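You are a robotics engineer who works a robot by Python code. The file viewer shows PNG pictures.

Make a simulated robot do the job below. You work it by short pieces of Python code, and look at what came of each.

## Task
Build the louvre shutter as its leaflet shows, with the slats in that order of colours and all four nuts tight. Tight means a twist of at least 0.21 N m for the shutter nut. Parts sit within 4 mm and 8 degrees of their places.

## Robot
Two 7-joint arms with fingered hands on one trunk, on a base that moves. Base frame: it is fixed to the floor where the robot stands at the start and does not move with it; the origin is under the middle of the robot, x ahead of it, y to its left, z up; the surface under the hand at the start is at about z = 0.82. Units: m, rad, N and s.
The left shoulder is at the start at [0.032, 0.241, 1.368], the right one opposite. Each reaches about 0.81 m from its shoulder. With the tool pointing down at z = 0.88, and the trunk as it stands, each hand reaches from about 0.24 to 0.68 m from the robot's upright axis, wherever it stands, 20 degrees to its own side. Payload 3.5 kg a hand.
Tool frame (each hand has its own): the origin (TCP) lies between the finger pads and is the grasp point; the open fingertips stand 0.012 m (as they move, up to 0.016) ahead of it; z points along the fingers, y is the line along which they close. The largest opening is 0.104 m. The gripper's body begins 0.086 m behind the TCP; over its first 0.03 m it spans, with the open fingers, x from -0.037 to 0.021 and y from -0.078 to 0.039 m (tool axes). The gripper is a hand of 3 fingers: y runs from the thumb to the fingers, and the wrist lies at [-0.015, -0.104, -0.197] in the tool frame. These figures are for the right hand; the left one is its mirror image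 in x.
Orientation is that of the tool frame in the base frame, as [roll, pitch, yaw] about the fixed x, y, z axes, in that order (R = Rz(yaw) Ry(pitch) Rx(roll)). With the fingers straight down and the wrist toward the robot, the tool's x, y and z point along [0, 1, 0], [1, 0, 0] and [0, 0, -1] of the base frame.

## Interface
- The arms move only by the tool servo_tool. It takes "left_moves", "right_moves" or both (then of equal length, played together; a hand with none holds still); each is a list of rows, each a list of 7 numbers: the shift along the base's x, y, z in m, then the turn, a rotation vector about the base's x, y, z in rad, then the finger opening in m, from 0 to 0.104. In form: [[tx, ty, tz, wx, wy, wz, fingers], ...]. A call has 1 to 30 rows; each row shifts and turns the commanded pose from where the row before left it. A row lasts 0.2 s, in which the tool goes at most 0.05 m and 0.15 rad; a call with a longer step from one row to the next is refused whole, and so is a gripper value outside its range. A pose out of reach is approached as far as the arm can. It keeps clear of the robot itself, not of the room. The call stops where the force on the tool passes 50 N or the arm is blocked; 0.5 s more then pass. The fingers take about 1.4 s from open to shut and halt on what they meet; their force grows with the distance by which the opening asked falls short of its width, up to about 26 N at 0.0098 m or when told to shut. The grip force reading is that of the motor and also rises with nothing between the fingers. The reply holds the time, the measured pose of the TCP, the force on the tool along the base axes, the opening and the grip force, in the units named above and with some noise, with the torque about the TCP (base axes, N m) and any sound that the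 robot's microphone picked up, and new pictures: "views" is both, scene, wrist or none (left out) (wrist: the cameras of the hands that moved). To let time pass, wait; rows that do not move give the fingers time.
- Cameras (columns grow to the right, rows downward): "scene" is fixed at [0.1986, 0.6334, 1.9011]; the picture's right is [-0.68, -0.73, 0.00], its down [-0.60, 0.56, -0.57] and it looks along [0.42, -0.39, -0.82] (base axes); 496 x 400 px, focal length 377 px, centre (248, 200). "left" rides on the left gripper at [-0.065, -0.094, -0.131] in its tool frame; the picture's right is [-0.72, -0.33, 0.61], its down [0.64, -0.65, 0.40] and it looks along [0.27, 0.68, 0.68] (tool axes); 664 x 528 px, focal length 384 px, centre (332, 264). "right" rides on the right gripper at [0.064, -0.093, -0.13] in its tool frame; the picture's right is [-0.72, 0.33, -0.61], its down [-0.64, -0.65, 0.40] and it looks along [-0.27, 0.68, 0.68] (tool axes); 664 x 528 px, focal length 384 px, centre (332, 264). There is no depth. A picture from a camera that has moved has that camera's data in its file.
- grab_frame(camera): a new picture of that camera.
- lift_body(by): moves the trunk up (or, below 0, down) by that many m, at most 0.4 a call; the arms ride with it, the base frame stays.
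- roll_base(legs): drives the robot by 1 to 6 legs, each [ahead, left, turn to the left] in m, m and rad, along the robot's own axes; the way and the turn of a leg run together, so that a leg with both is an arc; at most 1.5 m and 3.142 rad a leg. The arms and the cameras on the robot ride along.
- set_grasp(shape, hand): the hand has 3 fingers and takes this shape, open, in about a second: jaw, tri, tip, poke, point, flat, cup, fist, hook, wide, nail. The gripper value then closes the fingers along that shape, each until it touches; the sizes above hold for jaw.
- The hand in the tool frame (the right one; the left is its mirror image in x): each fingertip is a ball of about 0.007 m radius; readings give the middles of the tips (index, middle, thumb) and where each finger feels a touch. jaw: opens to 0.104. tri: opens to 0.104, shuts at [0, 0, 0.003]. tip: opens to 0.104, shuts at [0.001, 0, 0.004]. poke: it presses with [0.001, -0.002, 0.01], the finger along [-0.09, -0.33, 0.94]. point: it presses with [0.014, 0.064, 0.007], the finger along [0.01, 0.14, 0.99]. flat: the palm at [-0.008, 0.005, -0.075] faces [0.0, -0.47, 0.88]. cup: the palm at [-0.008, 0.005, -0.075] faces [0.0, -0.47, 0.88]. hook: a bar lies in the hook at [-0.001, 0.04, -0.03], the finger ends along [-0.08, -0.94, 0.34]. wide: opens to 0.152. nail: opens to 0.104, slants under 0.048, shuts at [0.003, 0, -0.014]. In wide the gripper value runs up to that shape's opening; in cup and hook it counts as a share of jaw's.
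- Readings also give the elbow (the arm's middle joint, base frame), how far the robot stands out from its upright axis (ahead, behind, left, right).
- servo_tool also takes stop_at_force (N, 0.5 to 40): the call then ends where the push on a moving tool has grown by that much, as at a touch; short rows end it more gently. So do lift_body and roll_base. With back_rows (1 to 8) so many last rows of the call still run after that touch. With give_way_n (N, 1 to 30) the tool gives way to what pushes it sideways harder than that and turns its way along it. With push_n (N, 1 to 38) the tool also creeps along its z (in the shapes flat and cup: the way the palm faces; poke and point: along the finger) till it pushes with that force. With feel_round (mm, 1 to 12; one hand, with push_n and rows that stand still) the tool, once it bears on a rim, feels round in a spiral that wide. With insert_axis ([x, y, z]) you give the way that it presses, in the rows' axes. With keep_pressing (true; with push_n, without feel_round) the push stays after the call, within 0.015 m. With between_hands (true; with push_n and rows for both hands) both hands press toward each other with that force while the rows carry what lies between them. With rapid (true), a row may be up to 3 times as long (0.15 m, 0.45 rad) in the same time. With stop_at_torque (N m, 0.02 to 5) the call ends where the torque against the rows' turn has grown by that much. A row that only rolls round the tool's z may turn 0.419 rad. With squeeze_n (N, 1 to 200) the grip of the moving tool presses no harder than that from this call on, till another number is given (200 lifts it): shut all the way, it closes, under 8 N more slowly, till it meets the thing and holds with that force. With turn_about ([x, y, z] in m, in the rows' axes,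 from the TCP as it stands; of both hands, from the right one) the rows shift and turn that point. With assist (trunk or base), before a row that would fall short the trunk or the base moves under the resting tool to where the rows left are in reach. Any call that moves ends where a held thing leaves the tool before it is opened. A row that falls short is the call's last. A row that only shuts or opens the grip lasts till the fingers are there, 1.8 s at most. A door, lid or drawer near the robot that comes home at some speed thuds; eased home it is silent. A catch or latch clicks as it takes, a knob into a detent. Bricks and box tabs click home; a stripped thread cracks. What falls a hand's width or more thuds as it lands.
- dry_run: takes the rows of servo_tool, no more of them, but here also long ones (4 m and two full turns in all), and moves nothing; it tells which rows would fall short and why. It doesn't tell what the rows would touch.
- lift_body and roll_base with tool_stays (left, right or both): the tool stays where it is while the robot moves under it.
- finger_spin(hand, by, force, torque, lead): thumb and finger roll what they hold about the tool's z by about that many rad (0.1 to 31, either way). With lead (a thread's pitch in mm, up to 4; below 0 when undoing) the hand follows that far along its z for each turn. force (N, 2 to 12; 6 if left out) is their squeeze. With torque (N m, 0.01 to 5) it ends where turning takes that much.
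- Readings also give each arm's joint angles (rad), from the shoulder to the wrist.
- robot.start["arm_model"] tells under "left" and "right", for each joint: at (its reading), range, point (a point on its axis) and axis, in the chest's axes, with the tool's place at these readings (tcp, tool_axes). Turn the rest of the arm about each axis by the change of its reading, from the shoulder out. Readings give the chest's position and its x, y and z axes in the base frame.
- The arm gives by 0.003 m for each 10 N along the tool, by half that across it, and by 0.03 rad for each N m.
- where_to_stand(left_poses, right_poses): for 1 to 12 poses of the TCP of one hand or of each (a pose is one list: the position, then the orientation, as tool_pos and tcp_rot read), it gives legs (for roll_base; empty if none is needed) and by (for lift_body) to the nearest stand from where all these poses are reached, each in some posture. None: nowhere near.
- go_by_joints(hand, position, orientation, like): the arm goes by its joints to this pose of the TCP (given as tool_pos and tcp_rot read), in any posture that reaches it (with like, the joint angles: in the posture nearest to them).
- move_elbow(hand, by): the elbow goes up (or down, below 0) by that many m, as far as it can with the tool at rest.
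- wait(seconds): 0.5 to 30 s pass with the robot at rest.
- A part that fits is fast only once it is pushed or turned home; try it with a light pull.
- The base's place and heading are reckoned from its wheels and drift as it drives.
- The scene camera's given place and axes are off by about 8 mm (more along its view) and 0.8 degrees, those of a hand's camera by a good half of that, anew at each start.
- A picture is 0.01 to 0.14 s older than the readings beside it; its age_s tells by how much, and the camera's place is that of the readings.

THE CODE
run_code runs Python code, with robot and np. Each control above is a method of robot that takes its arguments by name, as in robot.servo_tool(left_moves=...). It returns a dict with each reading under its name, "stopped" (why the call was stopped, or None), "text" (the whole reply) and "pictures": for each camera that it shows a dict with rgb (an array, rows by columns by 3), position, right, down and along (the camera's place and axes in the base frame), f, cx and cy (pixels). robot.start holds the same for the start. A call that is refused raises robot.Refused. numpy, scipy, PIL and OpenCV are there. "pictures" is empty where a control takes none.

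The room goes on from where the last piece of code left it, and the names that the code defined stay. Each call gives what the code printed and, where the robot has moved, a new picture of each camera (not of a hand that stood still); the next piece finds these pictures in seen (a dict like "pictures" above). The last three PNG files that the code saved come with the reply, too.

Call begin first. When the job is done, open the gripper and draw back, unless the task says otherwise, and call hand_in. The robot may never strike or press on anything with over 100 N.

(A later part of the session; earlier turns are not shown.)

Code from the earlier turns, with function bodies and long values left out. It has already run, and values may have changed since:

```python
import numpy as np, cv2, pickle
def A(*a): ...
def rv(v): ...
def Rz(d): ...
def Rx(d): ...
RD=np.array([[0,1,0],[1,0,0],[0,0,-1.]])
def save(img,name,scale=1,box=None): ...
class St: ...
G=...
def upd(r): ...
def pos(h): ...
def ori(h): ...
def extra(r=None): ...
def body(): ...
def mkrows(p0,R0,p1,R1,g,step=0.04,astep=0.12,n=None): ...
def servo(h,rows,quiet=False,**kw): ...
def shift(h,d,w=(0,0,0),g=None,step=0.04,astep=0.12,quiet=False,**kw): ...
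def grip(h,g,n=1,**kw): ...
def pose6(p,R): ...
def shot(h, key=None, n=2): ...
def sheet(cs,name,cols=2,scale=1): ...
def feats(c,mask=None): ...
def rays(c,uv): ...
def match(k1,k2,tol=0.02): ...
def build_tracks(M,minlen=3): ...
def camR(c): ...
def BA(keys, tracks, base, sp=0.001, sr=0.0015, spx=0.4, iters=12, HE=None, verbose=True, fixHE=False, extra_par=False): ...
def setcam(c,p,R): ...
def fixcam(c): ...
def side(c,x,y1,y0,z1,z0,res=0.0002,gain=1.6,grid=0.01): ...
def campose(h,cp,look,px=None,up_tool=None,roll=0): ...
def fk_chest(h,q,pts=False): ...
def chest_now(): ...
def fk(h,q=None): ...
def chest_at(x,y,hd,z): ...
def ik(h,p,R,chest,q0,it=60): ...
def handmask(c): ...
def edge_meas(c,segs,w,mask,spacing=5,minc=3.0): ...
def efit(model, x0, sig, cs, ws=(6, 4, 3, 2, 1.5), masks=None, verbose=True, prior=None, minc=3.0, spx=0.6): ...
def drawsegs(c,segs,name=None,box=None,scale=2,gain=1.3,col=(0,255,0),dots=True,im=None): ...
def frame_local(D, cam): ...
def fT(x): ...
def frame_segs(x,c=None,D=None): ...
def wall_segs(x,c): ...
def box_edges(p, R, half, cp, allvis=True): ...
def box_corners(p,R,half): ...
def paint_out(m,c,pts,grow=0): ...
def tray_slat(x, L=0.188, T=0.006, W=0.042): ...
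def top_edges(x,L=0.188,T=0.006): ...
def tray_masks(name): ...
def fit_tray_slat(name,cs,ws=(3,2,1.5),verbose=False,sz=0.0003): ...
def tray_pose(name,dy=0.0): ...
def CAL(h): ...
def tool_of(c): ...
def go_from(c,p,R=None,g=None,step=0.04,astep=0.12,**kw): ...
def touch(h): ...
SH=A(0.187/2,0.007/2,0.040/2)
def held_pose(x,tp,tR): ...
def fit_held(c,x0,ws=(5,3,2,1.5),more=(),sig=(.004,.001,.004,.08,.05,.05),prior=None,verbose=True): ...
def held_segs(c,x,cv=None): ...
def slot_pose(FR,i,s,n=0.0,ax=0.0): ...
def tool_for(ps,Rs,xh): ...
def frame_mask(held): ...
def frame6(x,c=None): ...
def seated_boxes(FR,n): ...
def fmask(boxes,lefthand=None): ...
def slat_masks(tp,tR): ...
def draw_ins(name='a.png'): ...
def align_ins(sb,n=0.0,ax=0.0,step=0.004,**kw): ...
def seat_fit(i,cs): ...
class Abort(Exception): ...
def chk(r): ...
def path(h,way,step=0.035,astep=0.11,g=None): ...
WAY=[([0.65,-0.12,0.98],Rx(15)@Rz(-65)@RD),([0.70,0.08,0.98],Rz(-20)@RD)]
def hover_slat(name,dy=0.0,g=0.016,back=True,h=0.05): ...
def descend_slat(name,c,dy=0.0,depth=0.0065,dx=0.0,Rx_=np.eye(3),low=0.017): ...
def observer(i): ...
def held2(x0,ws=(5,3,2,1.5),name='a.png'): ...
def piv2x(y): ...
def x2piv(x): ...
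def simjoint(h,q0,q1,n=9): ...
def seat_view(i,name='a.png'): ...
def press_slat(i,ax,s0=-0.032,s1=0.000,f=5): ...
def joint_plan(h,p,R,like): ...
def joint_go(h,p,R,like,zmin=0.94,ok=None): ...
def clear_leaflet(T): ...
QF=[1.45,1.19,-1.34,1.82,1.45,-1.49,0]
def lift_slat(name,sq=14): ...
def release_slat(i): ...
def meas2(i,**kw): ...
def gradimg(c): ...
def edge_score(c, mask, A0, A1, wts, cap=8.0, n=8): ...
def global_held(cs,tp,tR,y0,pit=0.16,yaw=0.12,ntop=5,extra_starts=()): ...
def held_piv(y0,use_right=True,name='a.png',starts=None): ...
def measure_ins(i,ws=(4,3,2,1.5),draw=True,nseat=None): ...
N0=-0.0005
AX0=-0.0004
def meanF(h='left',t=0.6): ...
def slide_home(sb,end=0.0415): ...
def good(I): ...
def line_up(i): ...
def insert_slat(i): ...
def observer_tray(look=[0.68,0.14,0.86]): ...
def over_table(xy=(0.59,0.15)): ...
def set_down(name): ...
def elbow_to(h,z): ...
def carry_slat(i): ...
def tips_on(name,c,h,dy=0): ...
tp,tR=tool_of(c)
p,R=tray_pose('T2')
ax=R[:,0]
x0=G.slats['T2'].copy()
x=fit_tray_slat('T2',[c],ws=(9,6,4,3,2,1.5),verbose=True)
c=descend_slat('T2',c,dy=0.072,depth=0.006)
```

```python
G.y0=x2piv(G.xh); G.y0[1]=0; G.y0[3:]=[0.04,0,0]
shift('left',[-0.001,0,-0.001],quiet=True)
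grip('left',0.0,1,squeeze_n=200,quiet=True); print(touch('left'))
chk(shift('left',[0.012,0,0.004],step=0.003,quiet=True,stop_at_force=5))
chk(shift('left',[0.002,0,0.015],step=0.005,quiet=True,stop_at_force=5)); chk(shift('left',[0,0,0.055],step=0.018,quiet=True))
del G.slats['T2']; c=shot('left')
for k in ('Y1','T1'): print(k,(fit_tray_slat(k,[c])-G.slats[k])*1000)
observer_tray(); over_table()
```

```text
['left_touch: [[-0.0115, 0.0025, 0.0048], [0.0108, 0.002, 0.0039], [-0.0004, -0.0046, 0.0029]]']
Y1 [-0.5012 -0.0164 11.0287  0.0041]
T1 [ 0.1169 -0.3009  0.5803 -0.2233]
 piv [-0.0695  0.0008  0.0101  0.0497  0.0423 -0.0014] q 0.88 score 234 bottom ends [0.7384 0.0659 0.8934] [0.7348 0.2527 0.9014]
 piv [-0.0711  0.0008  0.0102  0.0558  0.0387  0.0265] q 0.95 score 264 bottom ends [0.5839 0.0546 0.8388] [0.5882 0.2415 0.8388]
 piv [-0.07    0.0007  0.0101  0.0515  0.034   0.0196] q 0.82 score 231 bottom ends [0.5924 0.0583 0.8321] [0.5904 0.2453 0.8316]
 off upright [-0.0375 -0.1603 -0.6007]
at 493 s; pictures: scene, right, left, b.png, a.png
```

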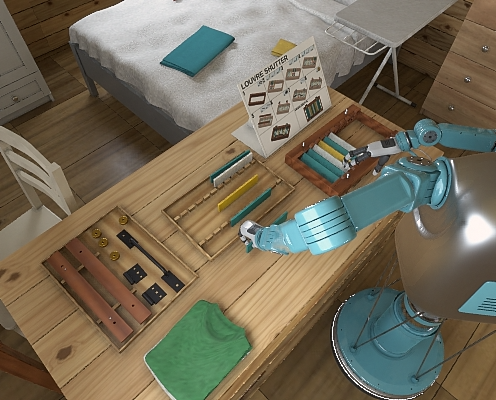

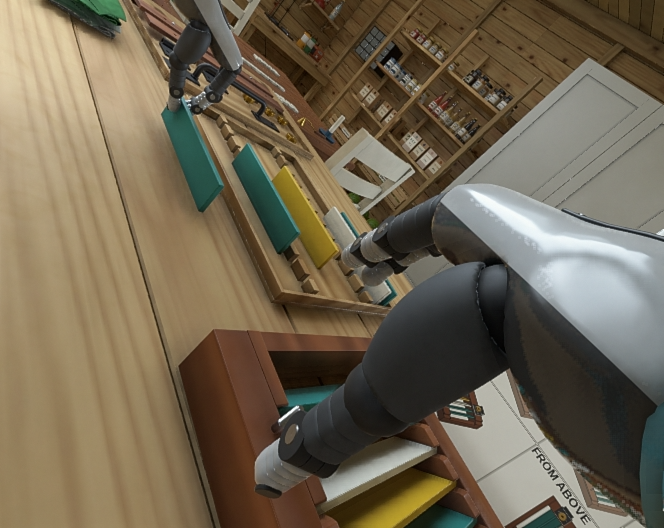

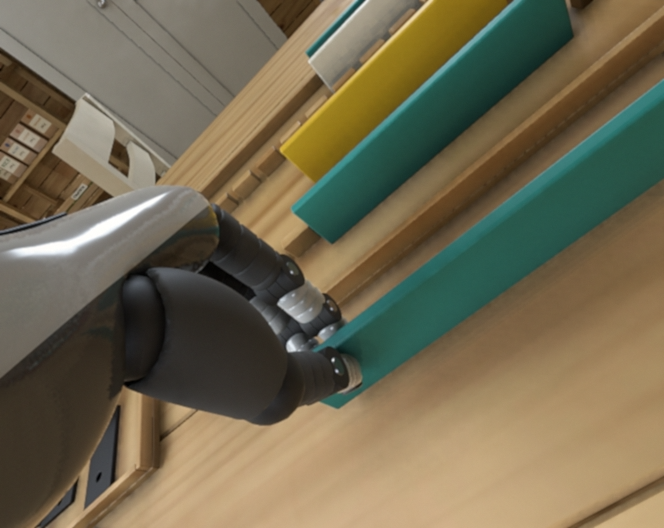

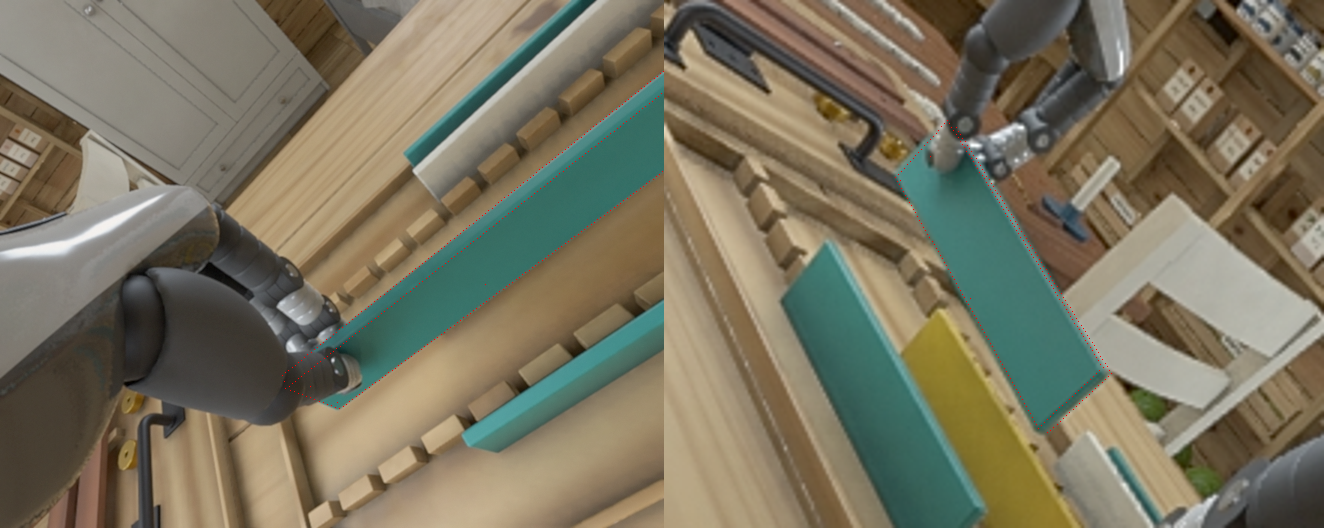

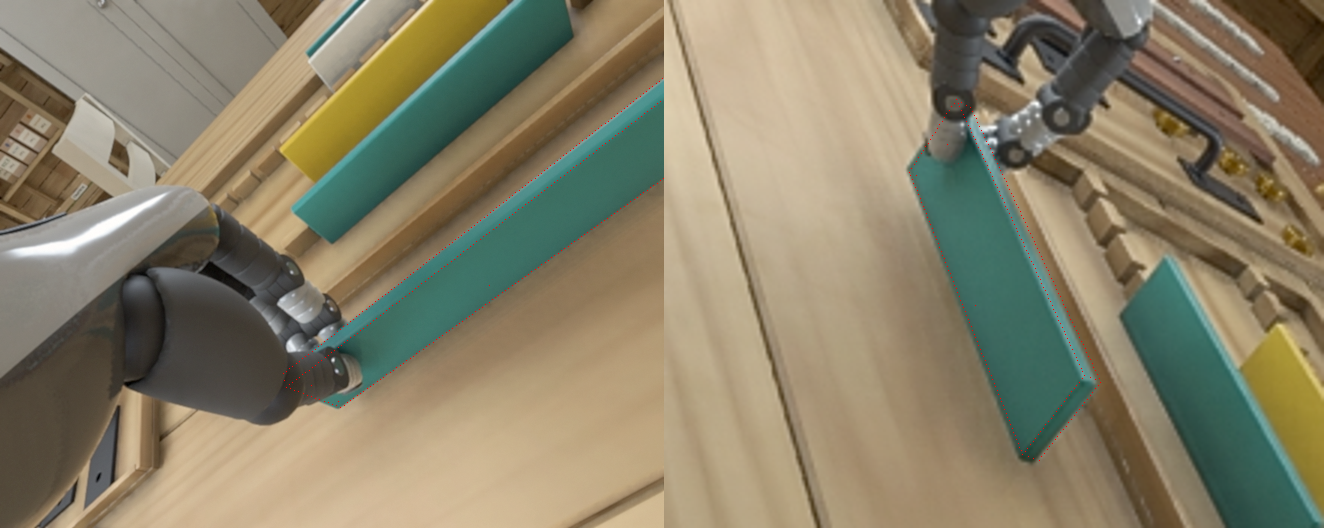

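```python
lib18=r'''
def drive_to(x,y,hd=None,**kw):
    bx,by,bh=G.r['robot x, y, heading']; d=rv([0,0,-bh])@A(x-bx,y-by,0); legs=[]
    if np.linalg.norm(d)>0.002: legs.append([float(d[0]),float(d[1]),0.0])
    if hd is not None and abs(np.radians(hd)-bh)>0.01: legs.append([0.0,0.0,float(np.radians(hd)-bh)])
    r=upd(robot.roll_base(legs=legs,**kw)); body(); 
    if r['stopped']: extra(); raise Abort(r['stopped'])
STA=(0.090,-0.127); STB=(0.094,-0.290)
def relocate_frame(nseat,held=False,cs=None):
    cs=cs or [shot('left'),shot('right')]; tp,tR=tool_of(cs[0]); boxes=seated_boxes(G.FR,nseat)+([box_corners(*held_pose(G.xh,tp,tR),SH)] if held else [])
    x=efit(frame_segs,G.FR,[.01,.01,.02,.0005],cs,ws=(10,7,5,3,2,1.5),masks=fmask(boxes,(tp,tR)))
    if np.mean(np.abs(G.lastfit[1])<0.7)<0.7 or np.abs(x-G.FR)[:2].max()>0.008: raise Abort('frame not found')
    print(' frame shift',np.round((x-G.FR)*1000,1)); old=G.FR.copy(); G.FR=np.r_[x[:3],0.8663]
    Q=rv([0,0,x[2]-old[2]])
    return old,x
def carry_far(i):
    # right hand to where the drive will bring it to its watching place
    observer_shift=STB[1]-STA[1]; y=G.FR[1]+0.1377-0.031*i-observer_shift
    pr,Rr=campose('right',[0.34,y-0.146,1.08],[0.65,y-0.016,0.90],px=(250,170)); path('right',[(pr+[-0.02,-0.02,0],Rr)])
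    path('left',[([0.72,0.093,0.99],RD)],step=0.03)
    if G.r['left_elbow'][2]>1.25: elbow_to('left',1.22)
    joint_go('left',[0.65,-0.23,0.99],Rx(30)@Rz(-85)@RD,QF,ok=clear_leaflet,zmin=0.955)
    drive_to(*STB); observer(i)
    pt,Rt=tool_for(*slot_pose(G.FR,i,-0.042),G.xh)
    path('left',[(pt+[0,-0.005,0.03],Rt)],step=0.025,astep=0.08); relocate_frame(i,True)
    pt,Rt=tool_for(*slot_pose(G.FR,i,-0.042),G.xh); path('left',[(pt,Rt)],step=0.02)
    held_piv(G.y0,name='b.png')
def back_to_A():
    path('left',[([0.65,max(pos('left')[1],-0.42),0.98],Rx(30)@Rz(-85)@RD)])
    drive_to(*STA)
'''
open('lib18.py','w').write(lib18); exec(lib18)
c=set_down('T2'); c=descend_slat('T2',c); lift_slat('T2',sq=200); carry_far(6)
```

```text
L t 494.6 p [0.5913, 0.2217, 0.8544] rpy [177.1   2.1  91.7] F [0.1, 0.8, 0.9] M [0.01, -0.02, 0.0] w 0.0001 gf 26.0 STOP:stopped in row 8 (left hand): the force on the tool changed by as much as was asked; the commanded pose now lies on the row's line, as far along as the tool got
   | left_touch: [[-0.0057, 0.0016, 0.0038], [0.0094, 0.0039, 0.004], [0.0013, -0.004, 0.0022]]
   | left joints allow a turn about the tool's z of: [0.175, -2.269]
   | stopped in row 8 (left hand): the force on the tool changed by as much as was asked; the commanded pose now lies on the row's line, as far along as the tool got
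 piv [-0.0726  0.0014  0.0104  0.0736  0.0624  0.0913] q 0.89 score 217 bottom ends [0.5811 0.0567 0.8163] [0.5924 0.2433 0.8211]
fit n 277 med 0.18 in 0.86 x [ 0.5868  0.146  -0.0713  0.8592] sd [0.1593 0.5582 0.6426 0.207 ]
 low hover err [  1.9   1.2 -16. ]
 astride [-1.3 -0.4  5. ] slat moved [ 0.   0.2 -1.4  0.2]
 grip 0.0001 26.1 ['left_touch: [[-0.0044, 0.0018, 0.0043], [0.0125, 0.0026, 0.0029], [0.0017, -0.0048, 0.0032]]']
 piv [0.0023 0.0003 0.0101 0.075  0.0494 0.0728] q 0.82 score 103 bottom ends [0.5681 0.0565 0.896 ] [0.5956 0.2412 0.905 ]
 elbow [0.3912, 0.274, 1.2162] [1.731, 2.276, -1.73, 2.124, 0.993, -1.026, 0.881]
 joints [1.538, 1.164, -1.426, 1.799, 1.473, -1.47, 0.014] elbow [0.61, 0.0382, 1.2106]
base [0.093, -0.2923, -0.873] chest [0.1159, -0.3206, 1.2289] lean 6.4 travel [-0.322, 0.432] out [0.514, 0.24, 0.573, 0.369]
fit n 362 med 0.26 in 0.85 x [ 0.6479 -0.3315  0.0009  0.8662] sd [0.0482 0.092  0.4978 0.0614]
 frame shift [-0.7  0.2  0.6 -0.5]
 piv [0.0017 0.0005 0.0103 0.0801 0.005  0.0714] q 0.84 score 156 bottom ends [ 0.5526 -0.3905  0.8887] [ 0.7393 -0.3954  0.88  ]
at 525 s; pictures: scene, right, left, a.png, b.png
```

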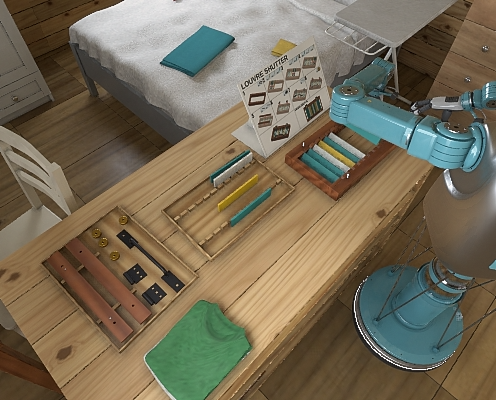

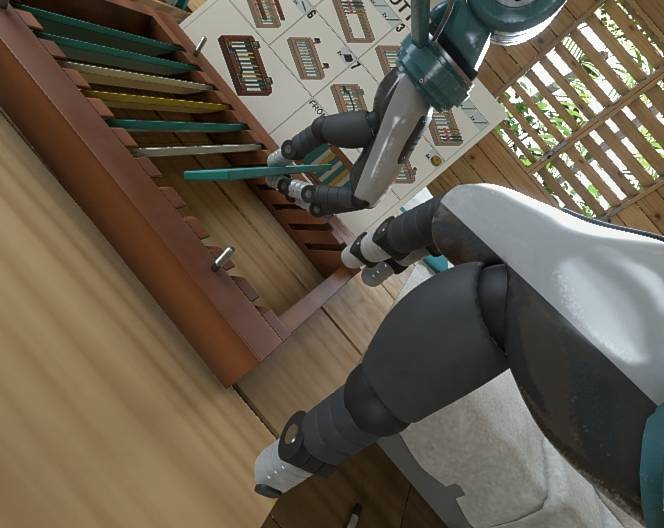

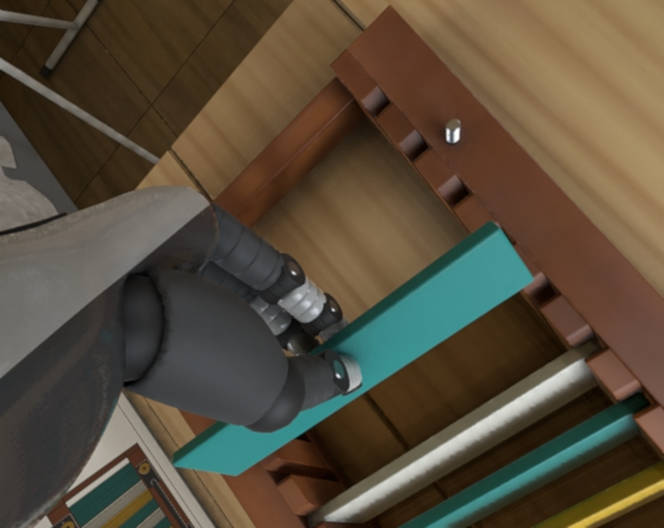

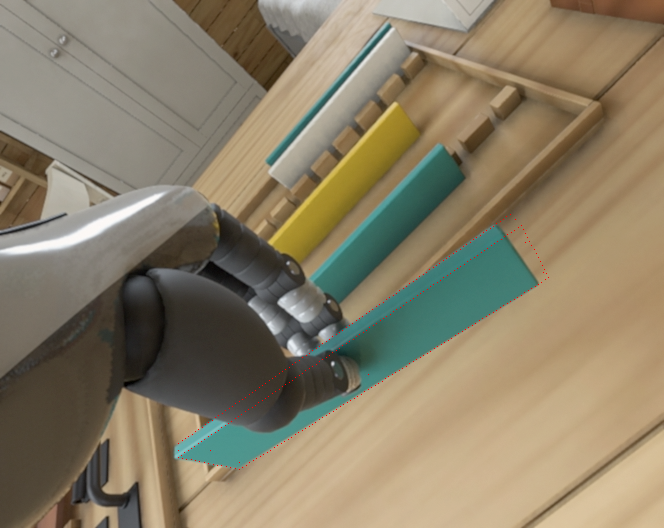

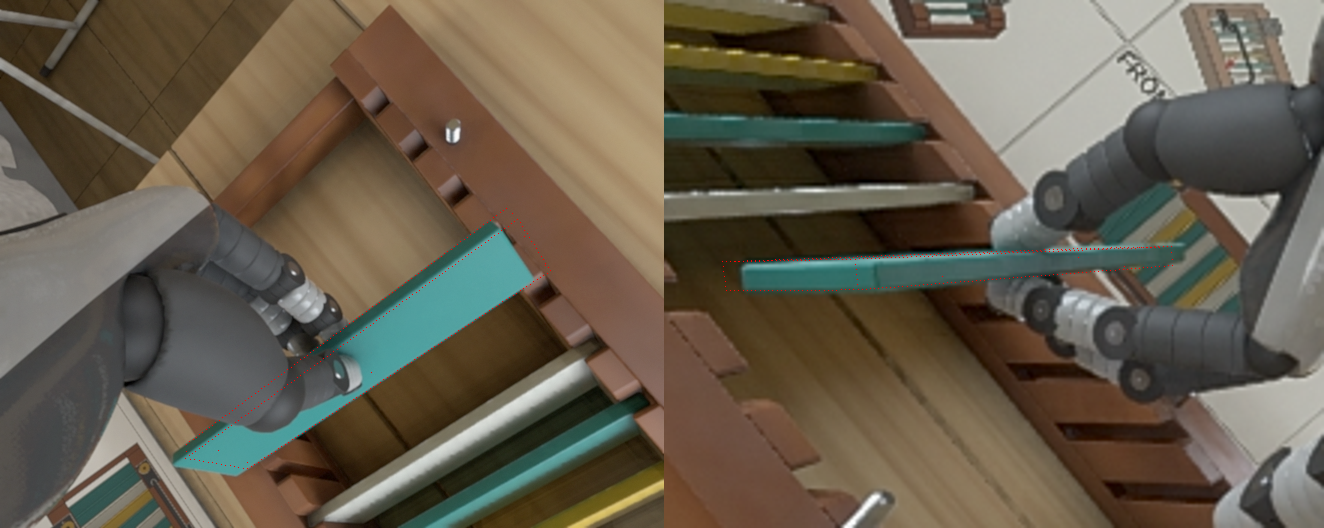

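```python
lib19=r'''
def held_wide(name='b.png',offs=(-0.009,-0.006,-0.003,0,0.003,0.006,0.009)):
    cl=shot('left'); cr=shot('right'); tp,tR=tool_of(cl); best=None
    for d in offs:
        y0=G.y0.copy(); y0[0]+=d; y,q,s=global_held([cl,cr],tp,tR,y0,ntop=2)
        if best is None or s>best[0]: best=(s,y,q)
    print(' best',best); G.y0[0]=best[1][0]; G.y0[2]=best[1][2]; return held_piv(G.y0,name=name)
'''
open('lib19.py','w').write(lib19); exec(lib19)
y=held_wide()
```

```text
best (np.float64(239.63931791847332), array([ 0.0082, -0.0001,  0.0094,  0.075 ,  0.0182,  0.063 ]), np.float64(0.9270833333333334))
 piv [ 0.0085 -0.0001  0.0095  0.0769  0.0213  0.0635] q 0.90 score 243 bottom ends [ 0.5599 -0.3905  0.8878] [ 0.7467 -0.3962  0.8825]
at 527 s; pictures: scene, b.png
```

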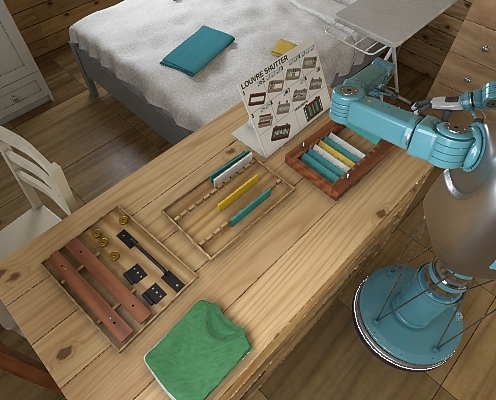

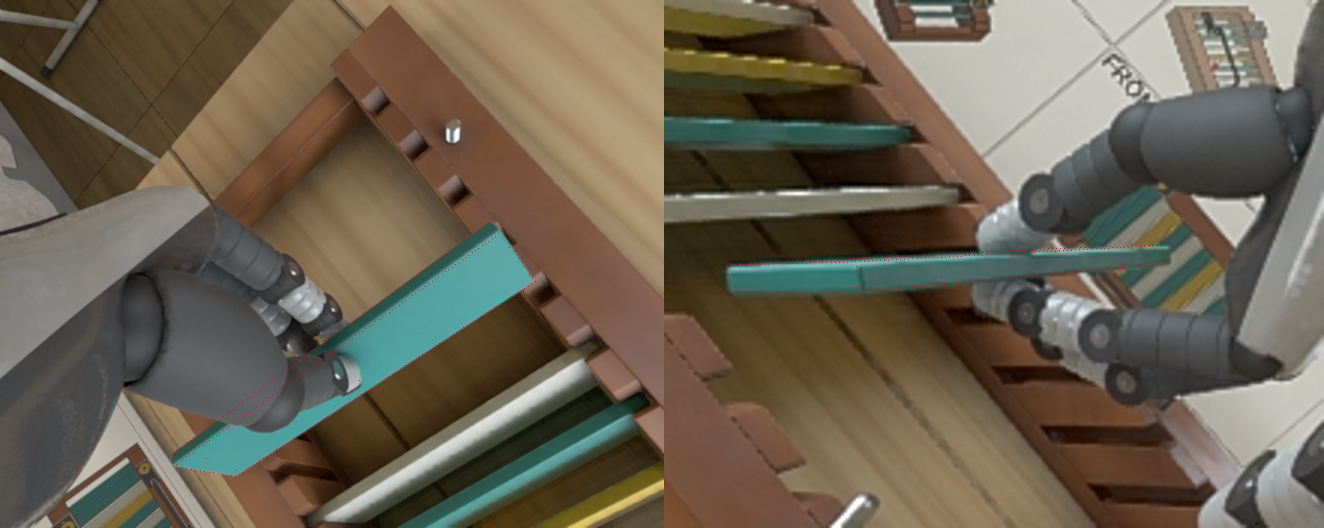

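```python
line_up(6); insert_slat(6); release_slat(6)
```

```text
near [  5.8  -5.1 -22.5] far [  5.6   2.2 -22.7] tilt 0.9 | hand [0.079 0.025 0.061] q [0.8  0.87 0.87] 241 fr [ 0.6476 -0.3316 -0.0001  0.8666]
 near [ 0.1 -1.  -9.6] far [  0.1  -2.  -11.7] tilt 0.6 | hand [0.088 0.031 0.058] q [0.84 0.88 0.84] 225 fr [ 0.6491 -0.3318 -0.0012  0.8662]
 near [-0.3  1.1 -6.1] far [-0.3 -1.7 -9.2] tilt 0.9 | hand [0.105 0.053 0.047] q [0.77 0.88 0.7 ] 176 fr [ 0.649  -0.3321 -0.0021  0.866 ]
 near [ 1.3 -3.2 -8.3] far [  1.1   5.7 -10. ] tilt -1.0 | hand [0.09  0.056 0.088] q [0.85 0.87 0.79] 204 fr [ 0.6472 -0.3326 -0.001   0.8658]
 near [-0.1  6.  -8.6] far [-0.6 -8.4 -9.4] tilt 1.0 | hand [0.104 0.063 0.014] q [0.79 0.89 0.81] 236 fr [ 0.6469 -0.3319 -0.0005  0.8661]
 near [ -0.2  -3.4 -10.2] far [-0.2 -1.3 -7.3] tilt -1.2 | hand [0.089 0.047 0.025] q [0.84 0.89 0.82] 229 fr [ 0.6487 -0.3327 -0.0012  0.8657]
 near [-2.  -1.4 -8.5] far [-2.1  0.7 -6.2] tilt 1.3 | hand [0.11  0.034 0.037] q [0.83 0.88 0.83] 224 fr [ 0.6473 -0.3316 -0.0007  0.8666]
 near [ 0.3 -2.2 -9. ] far [ 0.2 -0.6 -7.2] tilt -0.2 | hand [0.105 0.028 0.04 ] q [0.82 0.89 0.82] 239 fr [ 0.6476 -0.3328 -0.0015  0.8662]
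 near [-0.2  0.8 -7.5] far [-0.2  0.1 -8.2] tilt 0.3 | hand [0.108 0.032 0.038] q [0.73 0.89 0.82] 237 fr [ 0.6479 -0.3327 -0.0009  0.8666]
Traceback (most recent call last):
  File "code89", line 2, in <module>
    line_up(6); insert_slat(6); release_slat(6)
    ~~~~~~~^^^
Abort: not lined up
at 543 s; pictures: scene, left, a.png
```

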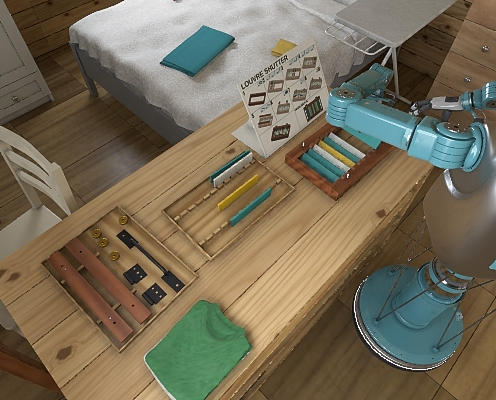

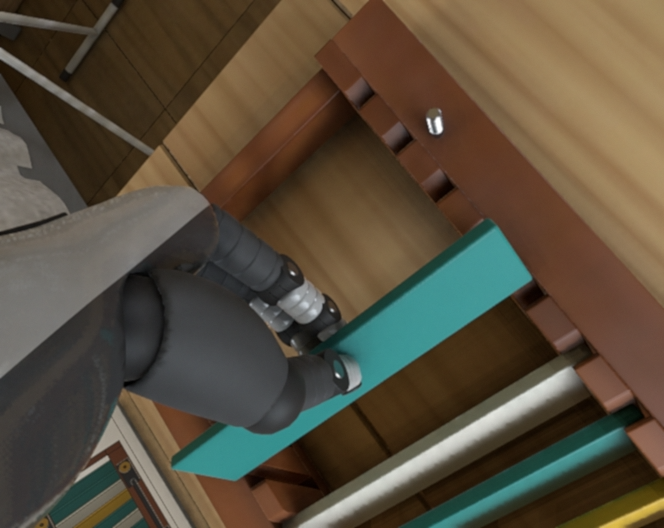

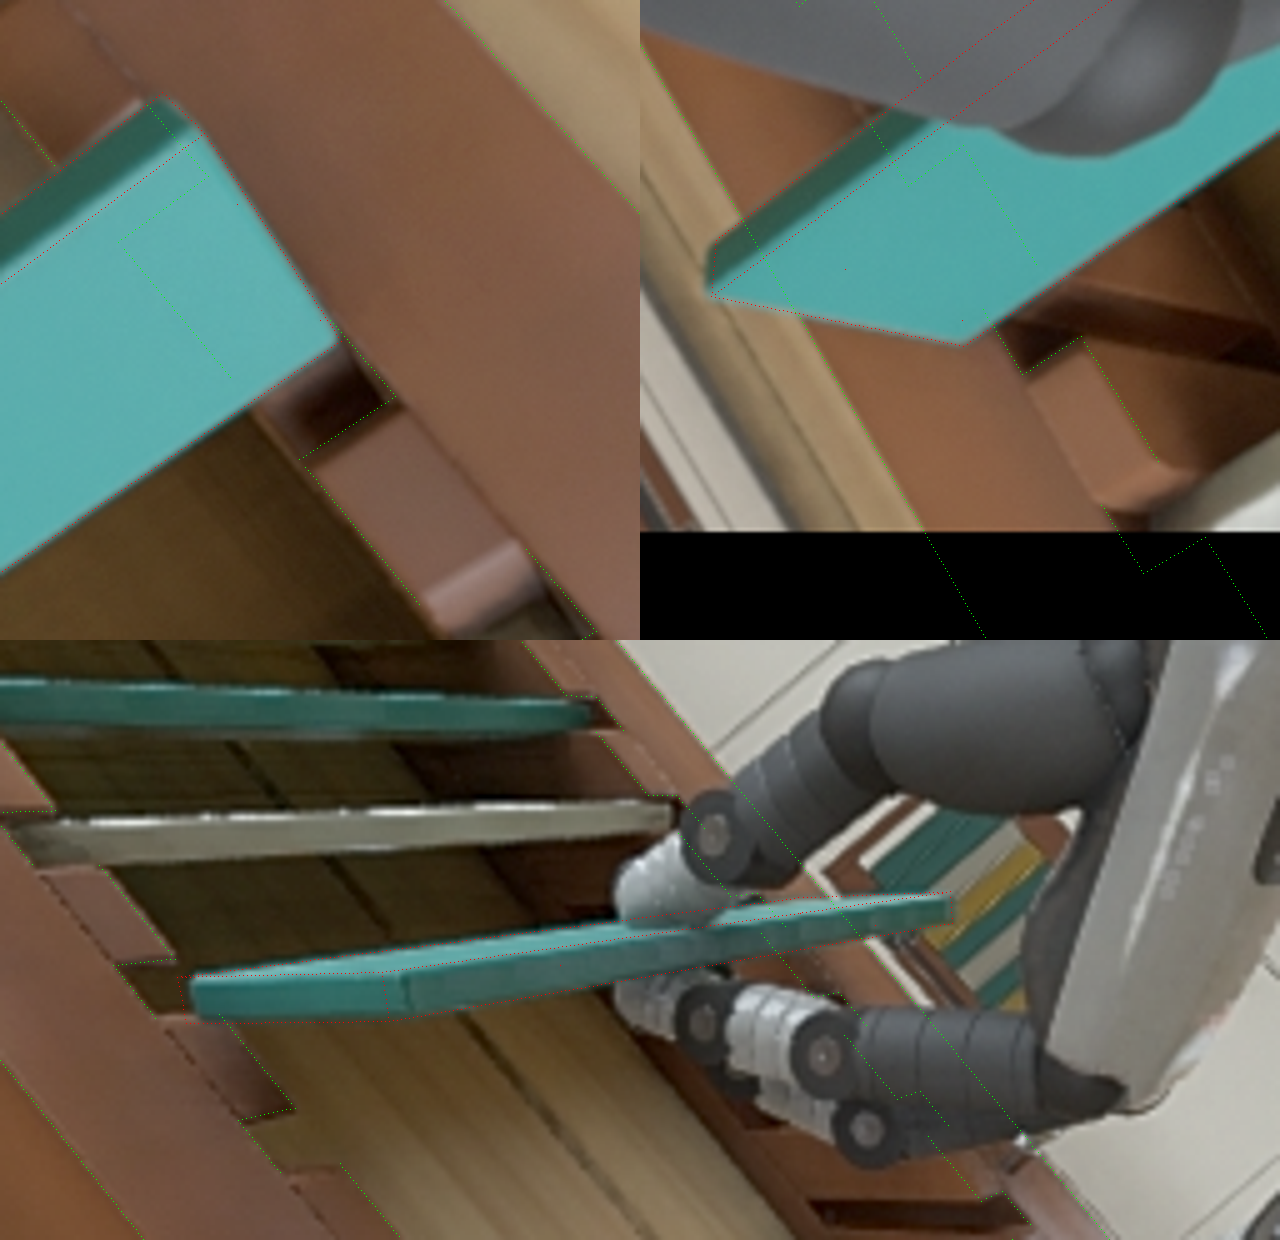

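```python
lib20=r'''
def good(I): return abs(I['near'][1]-I['far'][1])<0.0013 and abs(I['bot'][1]-N0)<0.0013 and abs(I['bot'][0]-AX0)<0.0012 and abs(I['near'][2]-I['far'][2])<0.003 and abs(I['e'][0])<0.045 and I['q'][2]>0.72 and min(I['q'])>0.6
def insert_slat(i):
    I=G.ins; d=A(AX0,N0,0.011)-I['bot']; Z=np.zeros(3); E=np.eye(3)
    rows=mkrows(Z,E,I['Rsl']@A(d[0],d[1],0.001),E,0.0,n=2)+mkrows(Z,E,I['Rsl']@A(0,0,d[2]-0.001),E,0.0,0.002)
    servo('left',rows,stop_at_force=3.5,quiet=True); I=measure_ins(i)
    if min(I['near'][2],I['far'][2])<0.007: raise Abort('an end is not in')
    slide_home(I['bot'][2])
'''
open('lib20.py','w').write(lib20); exec(lib20)
insert_slat(6); release_slat(6)
```

```text
L t 545.9 p [0.6385, -0.3936, 0.8856] rpy [-145.8   -0.1    2.8] F [0.8, -0.2, 0.4] M [0.01, 0.06, -0.03] w 0.0002 gf 25.5 STOP:stopped in row 11 (left hand): the force on the tool changed by as much as was asked; the commanded pose now lies on the row's line, as far along as the tool got
   | left_touch: [[-0.0066, 0.0022, 0.0045], [0.0133, 0.0028, 0.003], [0.0, -0.0049, 0.0032]]
   | left joints allow a turn about the tool's z of: [1.571, -1.571]
   | stopped in row 11 (left hand): the force on the tool changed by as much as was asked; the commanded pose now lies on the row's line, as far along as the tool got
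 near [-4.3 -5.6  0.9] far [-5.2 -2.1 18.2] tilt 3.9 | hand [ 0.172 -0.064  0.057] q [0.73 0.9  0.79] 212 fr [ 0.6481 -0.3316 -0.001   0.8667]
Traceback (most recent call last):
  File "code90", line 12, in <module>
    insert_slat(6); release_slat(6)
    ~~~~~~~~~~~^^^
Abort: an end is not in
at 547 s; pictures: scene, left, a.png
```

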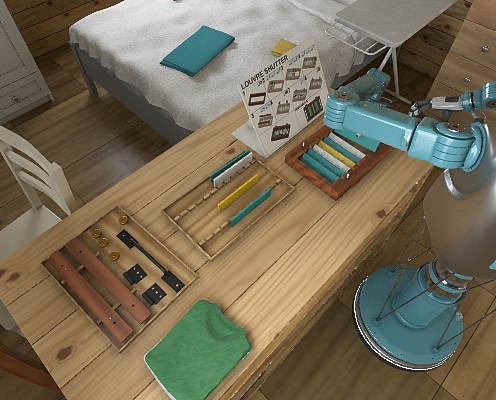

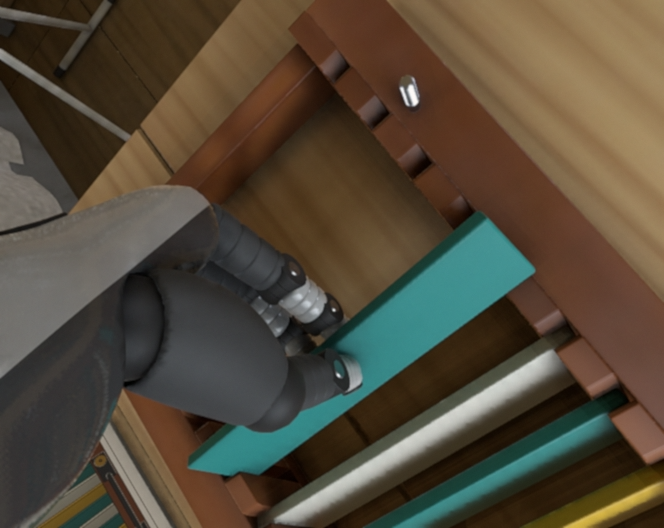

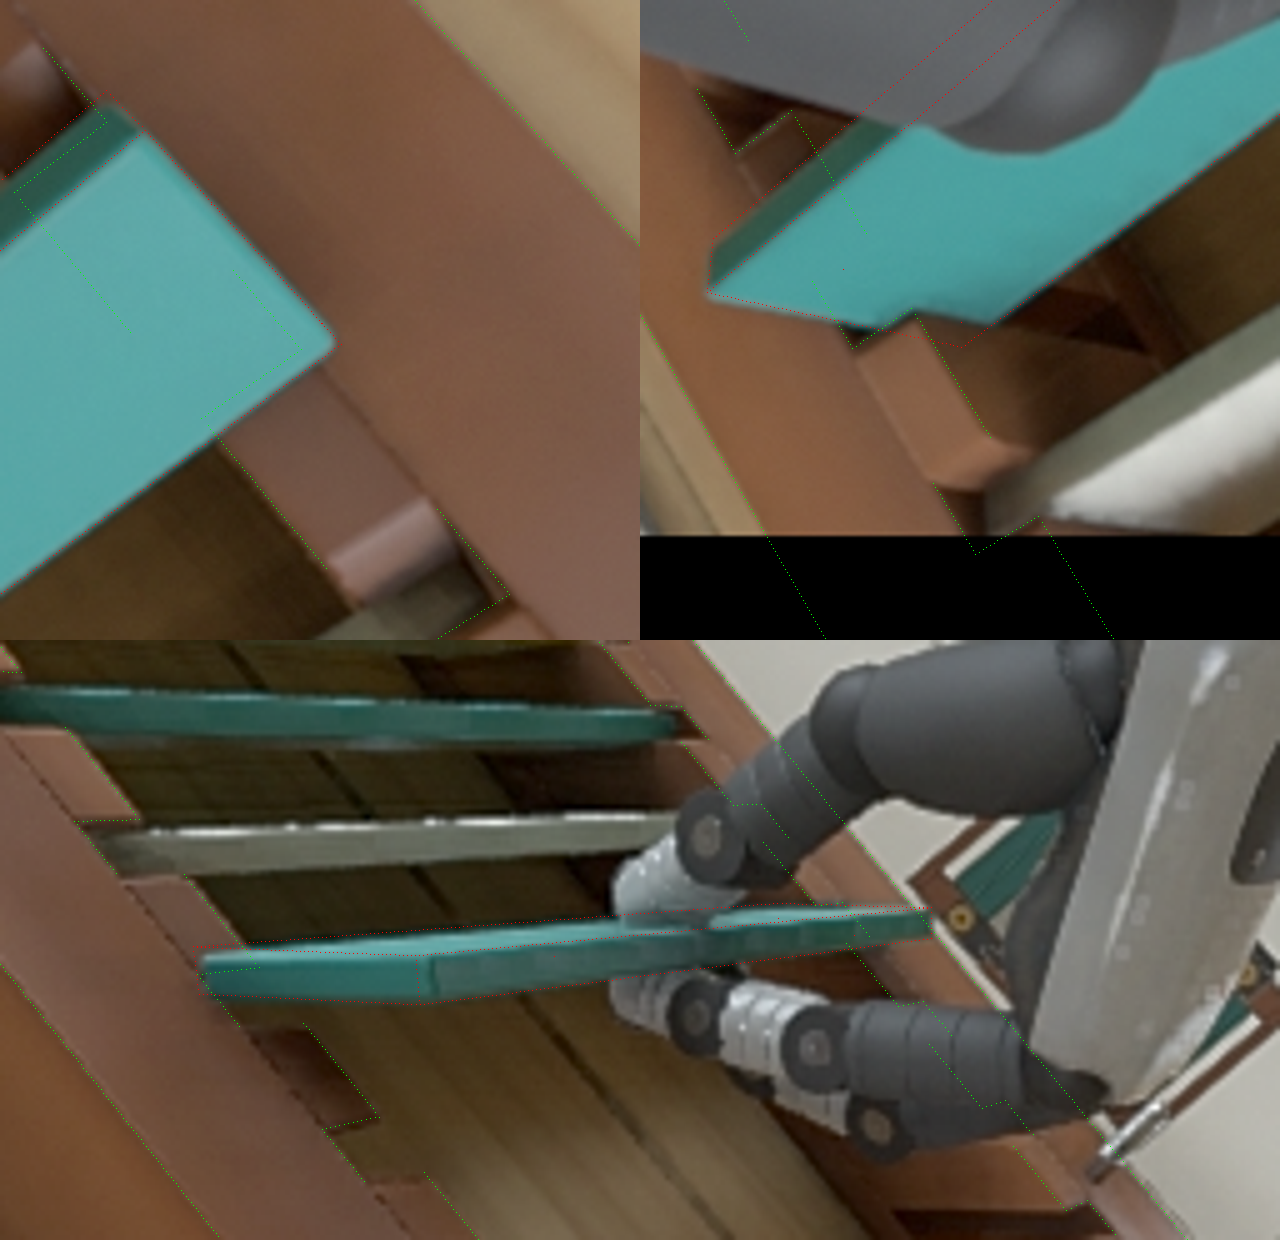

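```python
shift('left',G.ins['Rsl']@A(0.001,0,-0.021),step=0.003,quiet=True)
AX0=0.0
line_up(6)
```

```text
near [ -2.9  -1.5 -13.5] far [-3.1 -1.  -5.8] tilt 1.4 | hand [ 0.129 -0.013  0.042] q [0.79 0.89 0.79] 222 fr [ 0.6488 -0.3318 -0.0016  0.8668]
 near [  0.8  -0.2 -12.1] far [  0.8  -0.1 -11.9] tilt -0.3 | hand [ 0.129 -0.013  0.042] q [0.78 0.88 0.81] 230 fr [ 0.6482 -0.3318 -0.0007  0.8664]
 near [ 0.1 -1.4 -8. ] far [ 0.1 -1.9 -8.8] tilt -0.0 | hand [ 0.128 -0.014  0.042] q [0.84 0.88 0.8 ] 244 fr [ 0.6476 -0.3325 -0.0028  0.8663]
at 554 s; pictures: scene, left, a.png
```

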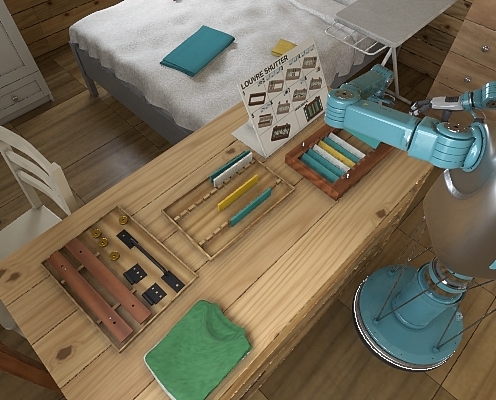

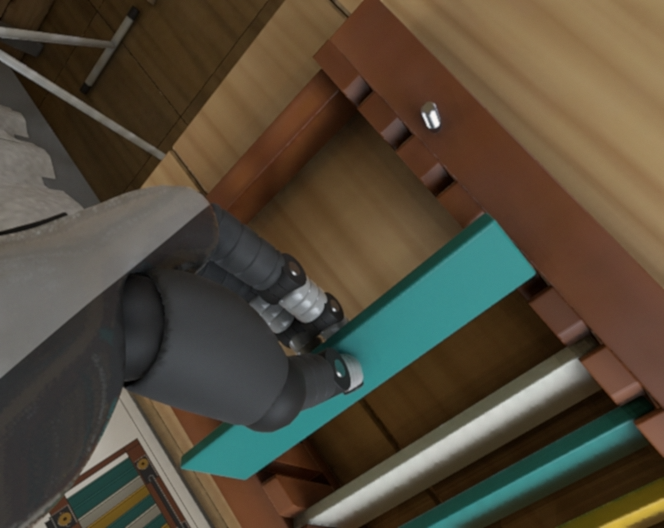

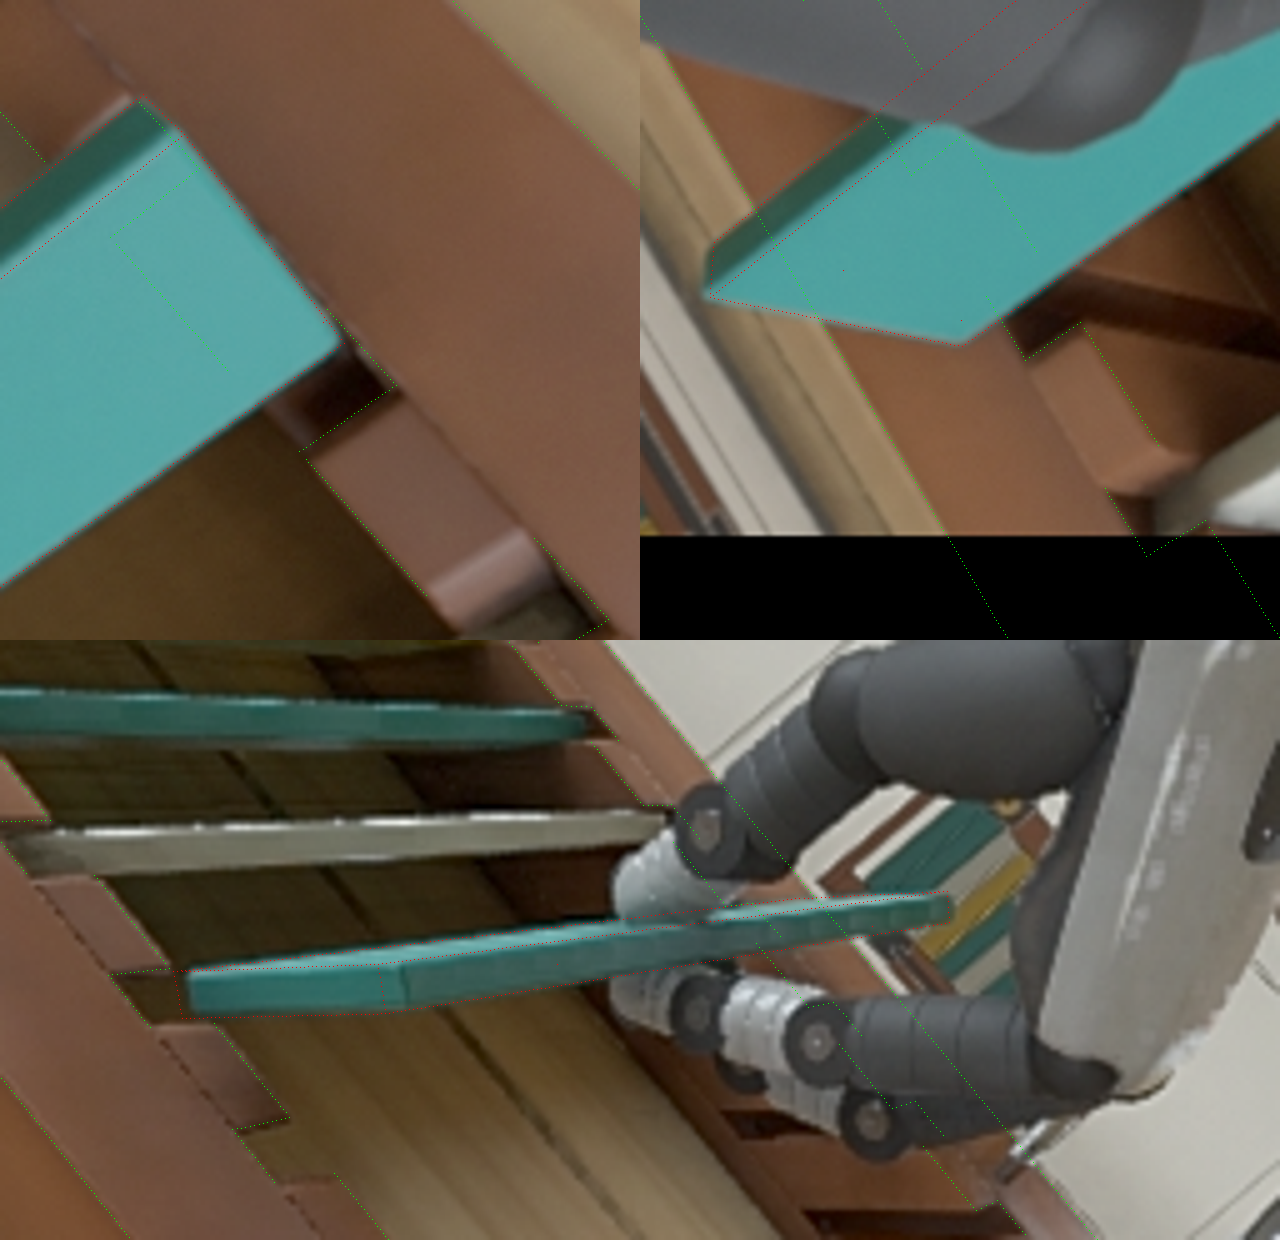

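```python
insert_slat(6); release_slat(6)
```

```text
near [-0.4  0.6 12. ] far [-0.4 -0.8 10.4] tilt 0.2 | hand [ 0.132 -0.009  0.038] q [0.76 0.88 0.75] 216 fr [ 0.648  -0.3315 -0.0034  0.8663]
  F slot axes [-0.2  0.  -0.3]
  F slot axes [ 0.5  0.9 -0.4]
  F slot axes [-0.3  0.1 -0. ]
L t 562.9 p [0.6404, -0.3749, 0.8616] rpy [-147.3   -2.2    1.4] F [0.3, -0.1, 1.7] M [0.02, 0.01, 0.0] w 0.0002 gf 25.3
at 567 s; pictures: scene, left, a.png, b.png
```

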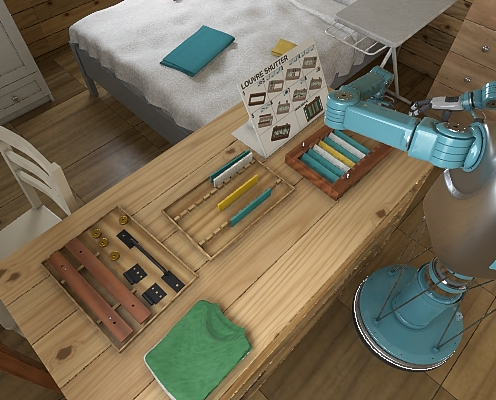

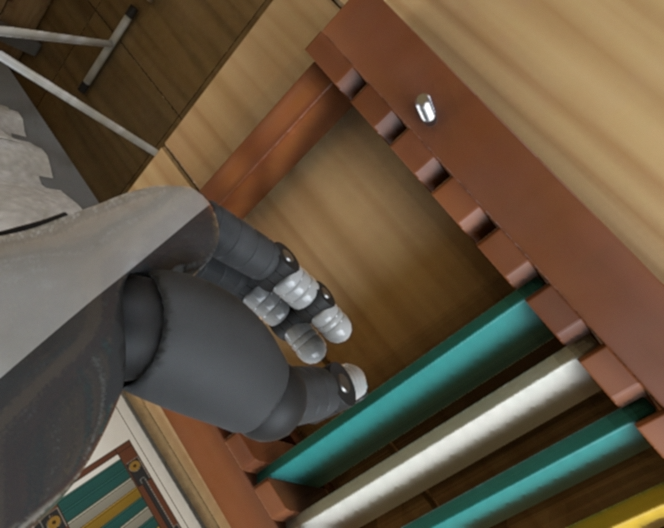

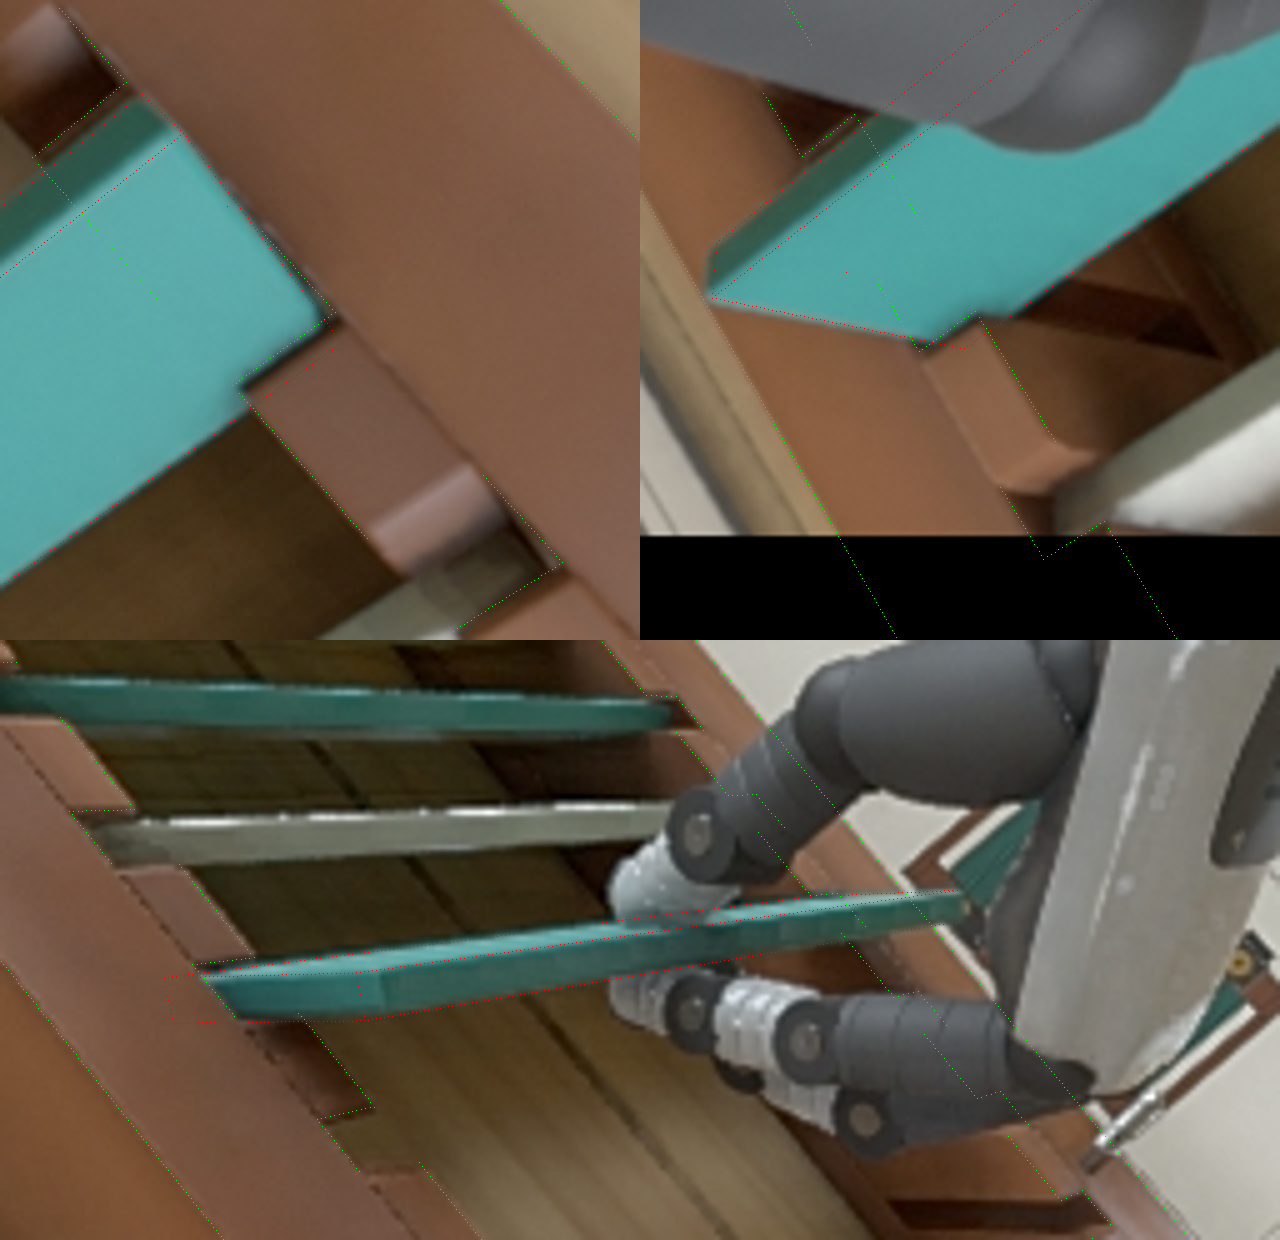

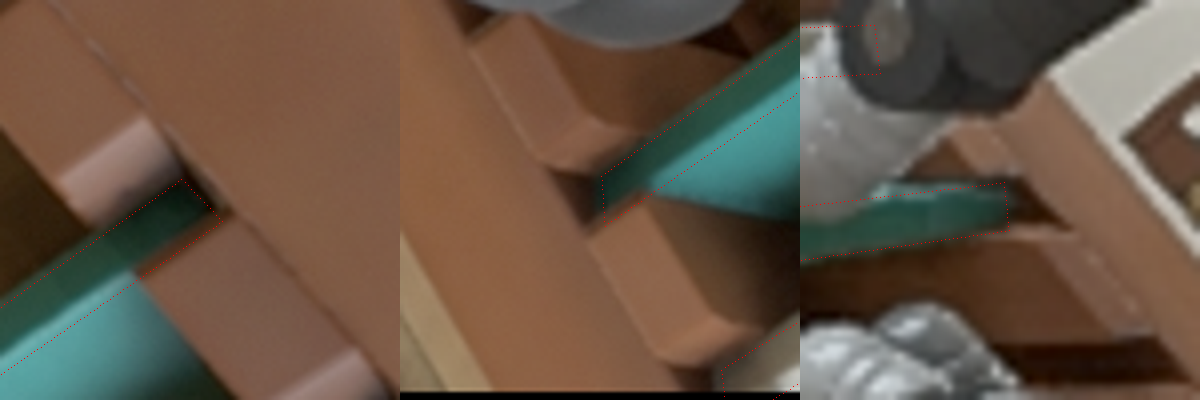

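```python
import time
back_to_A()
c=hover_slat('Y1')
save(c,'a.png')
```

```text
base [0.0906, -0.1337, -0.871] chest [0.1151, -0.1626, 1.2255] lean 6.4 travel [-0.32, 0.434] out [0.522, 0.24, 0.567, 0.338]
Y1 [0.7742 0.1113 0.0163 0.867 ] moved [ 0.4  0.3 -4.5 -0.5] q 0.96 [1.651, 2.101, -1.925, 1.829, 0.929, -0.733, 0.96] [0.4389, 0.2495, 1.2166]
at 575 s; pictures: scene, right, left, a.png
```

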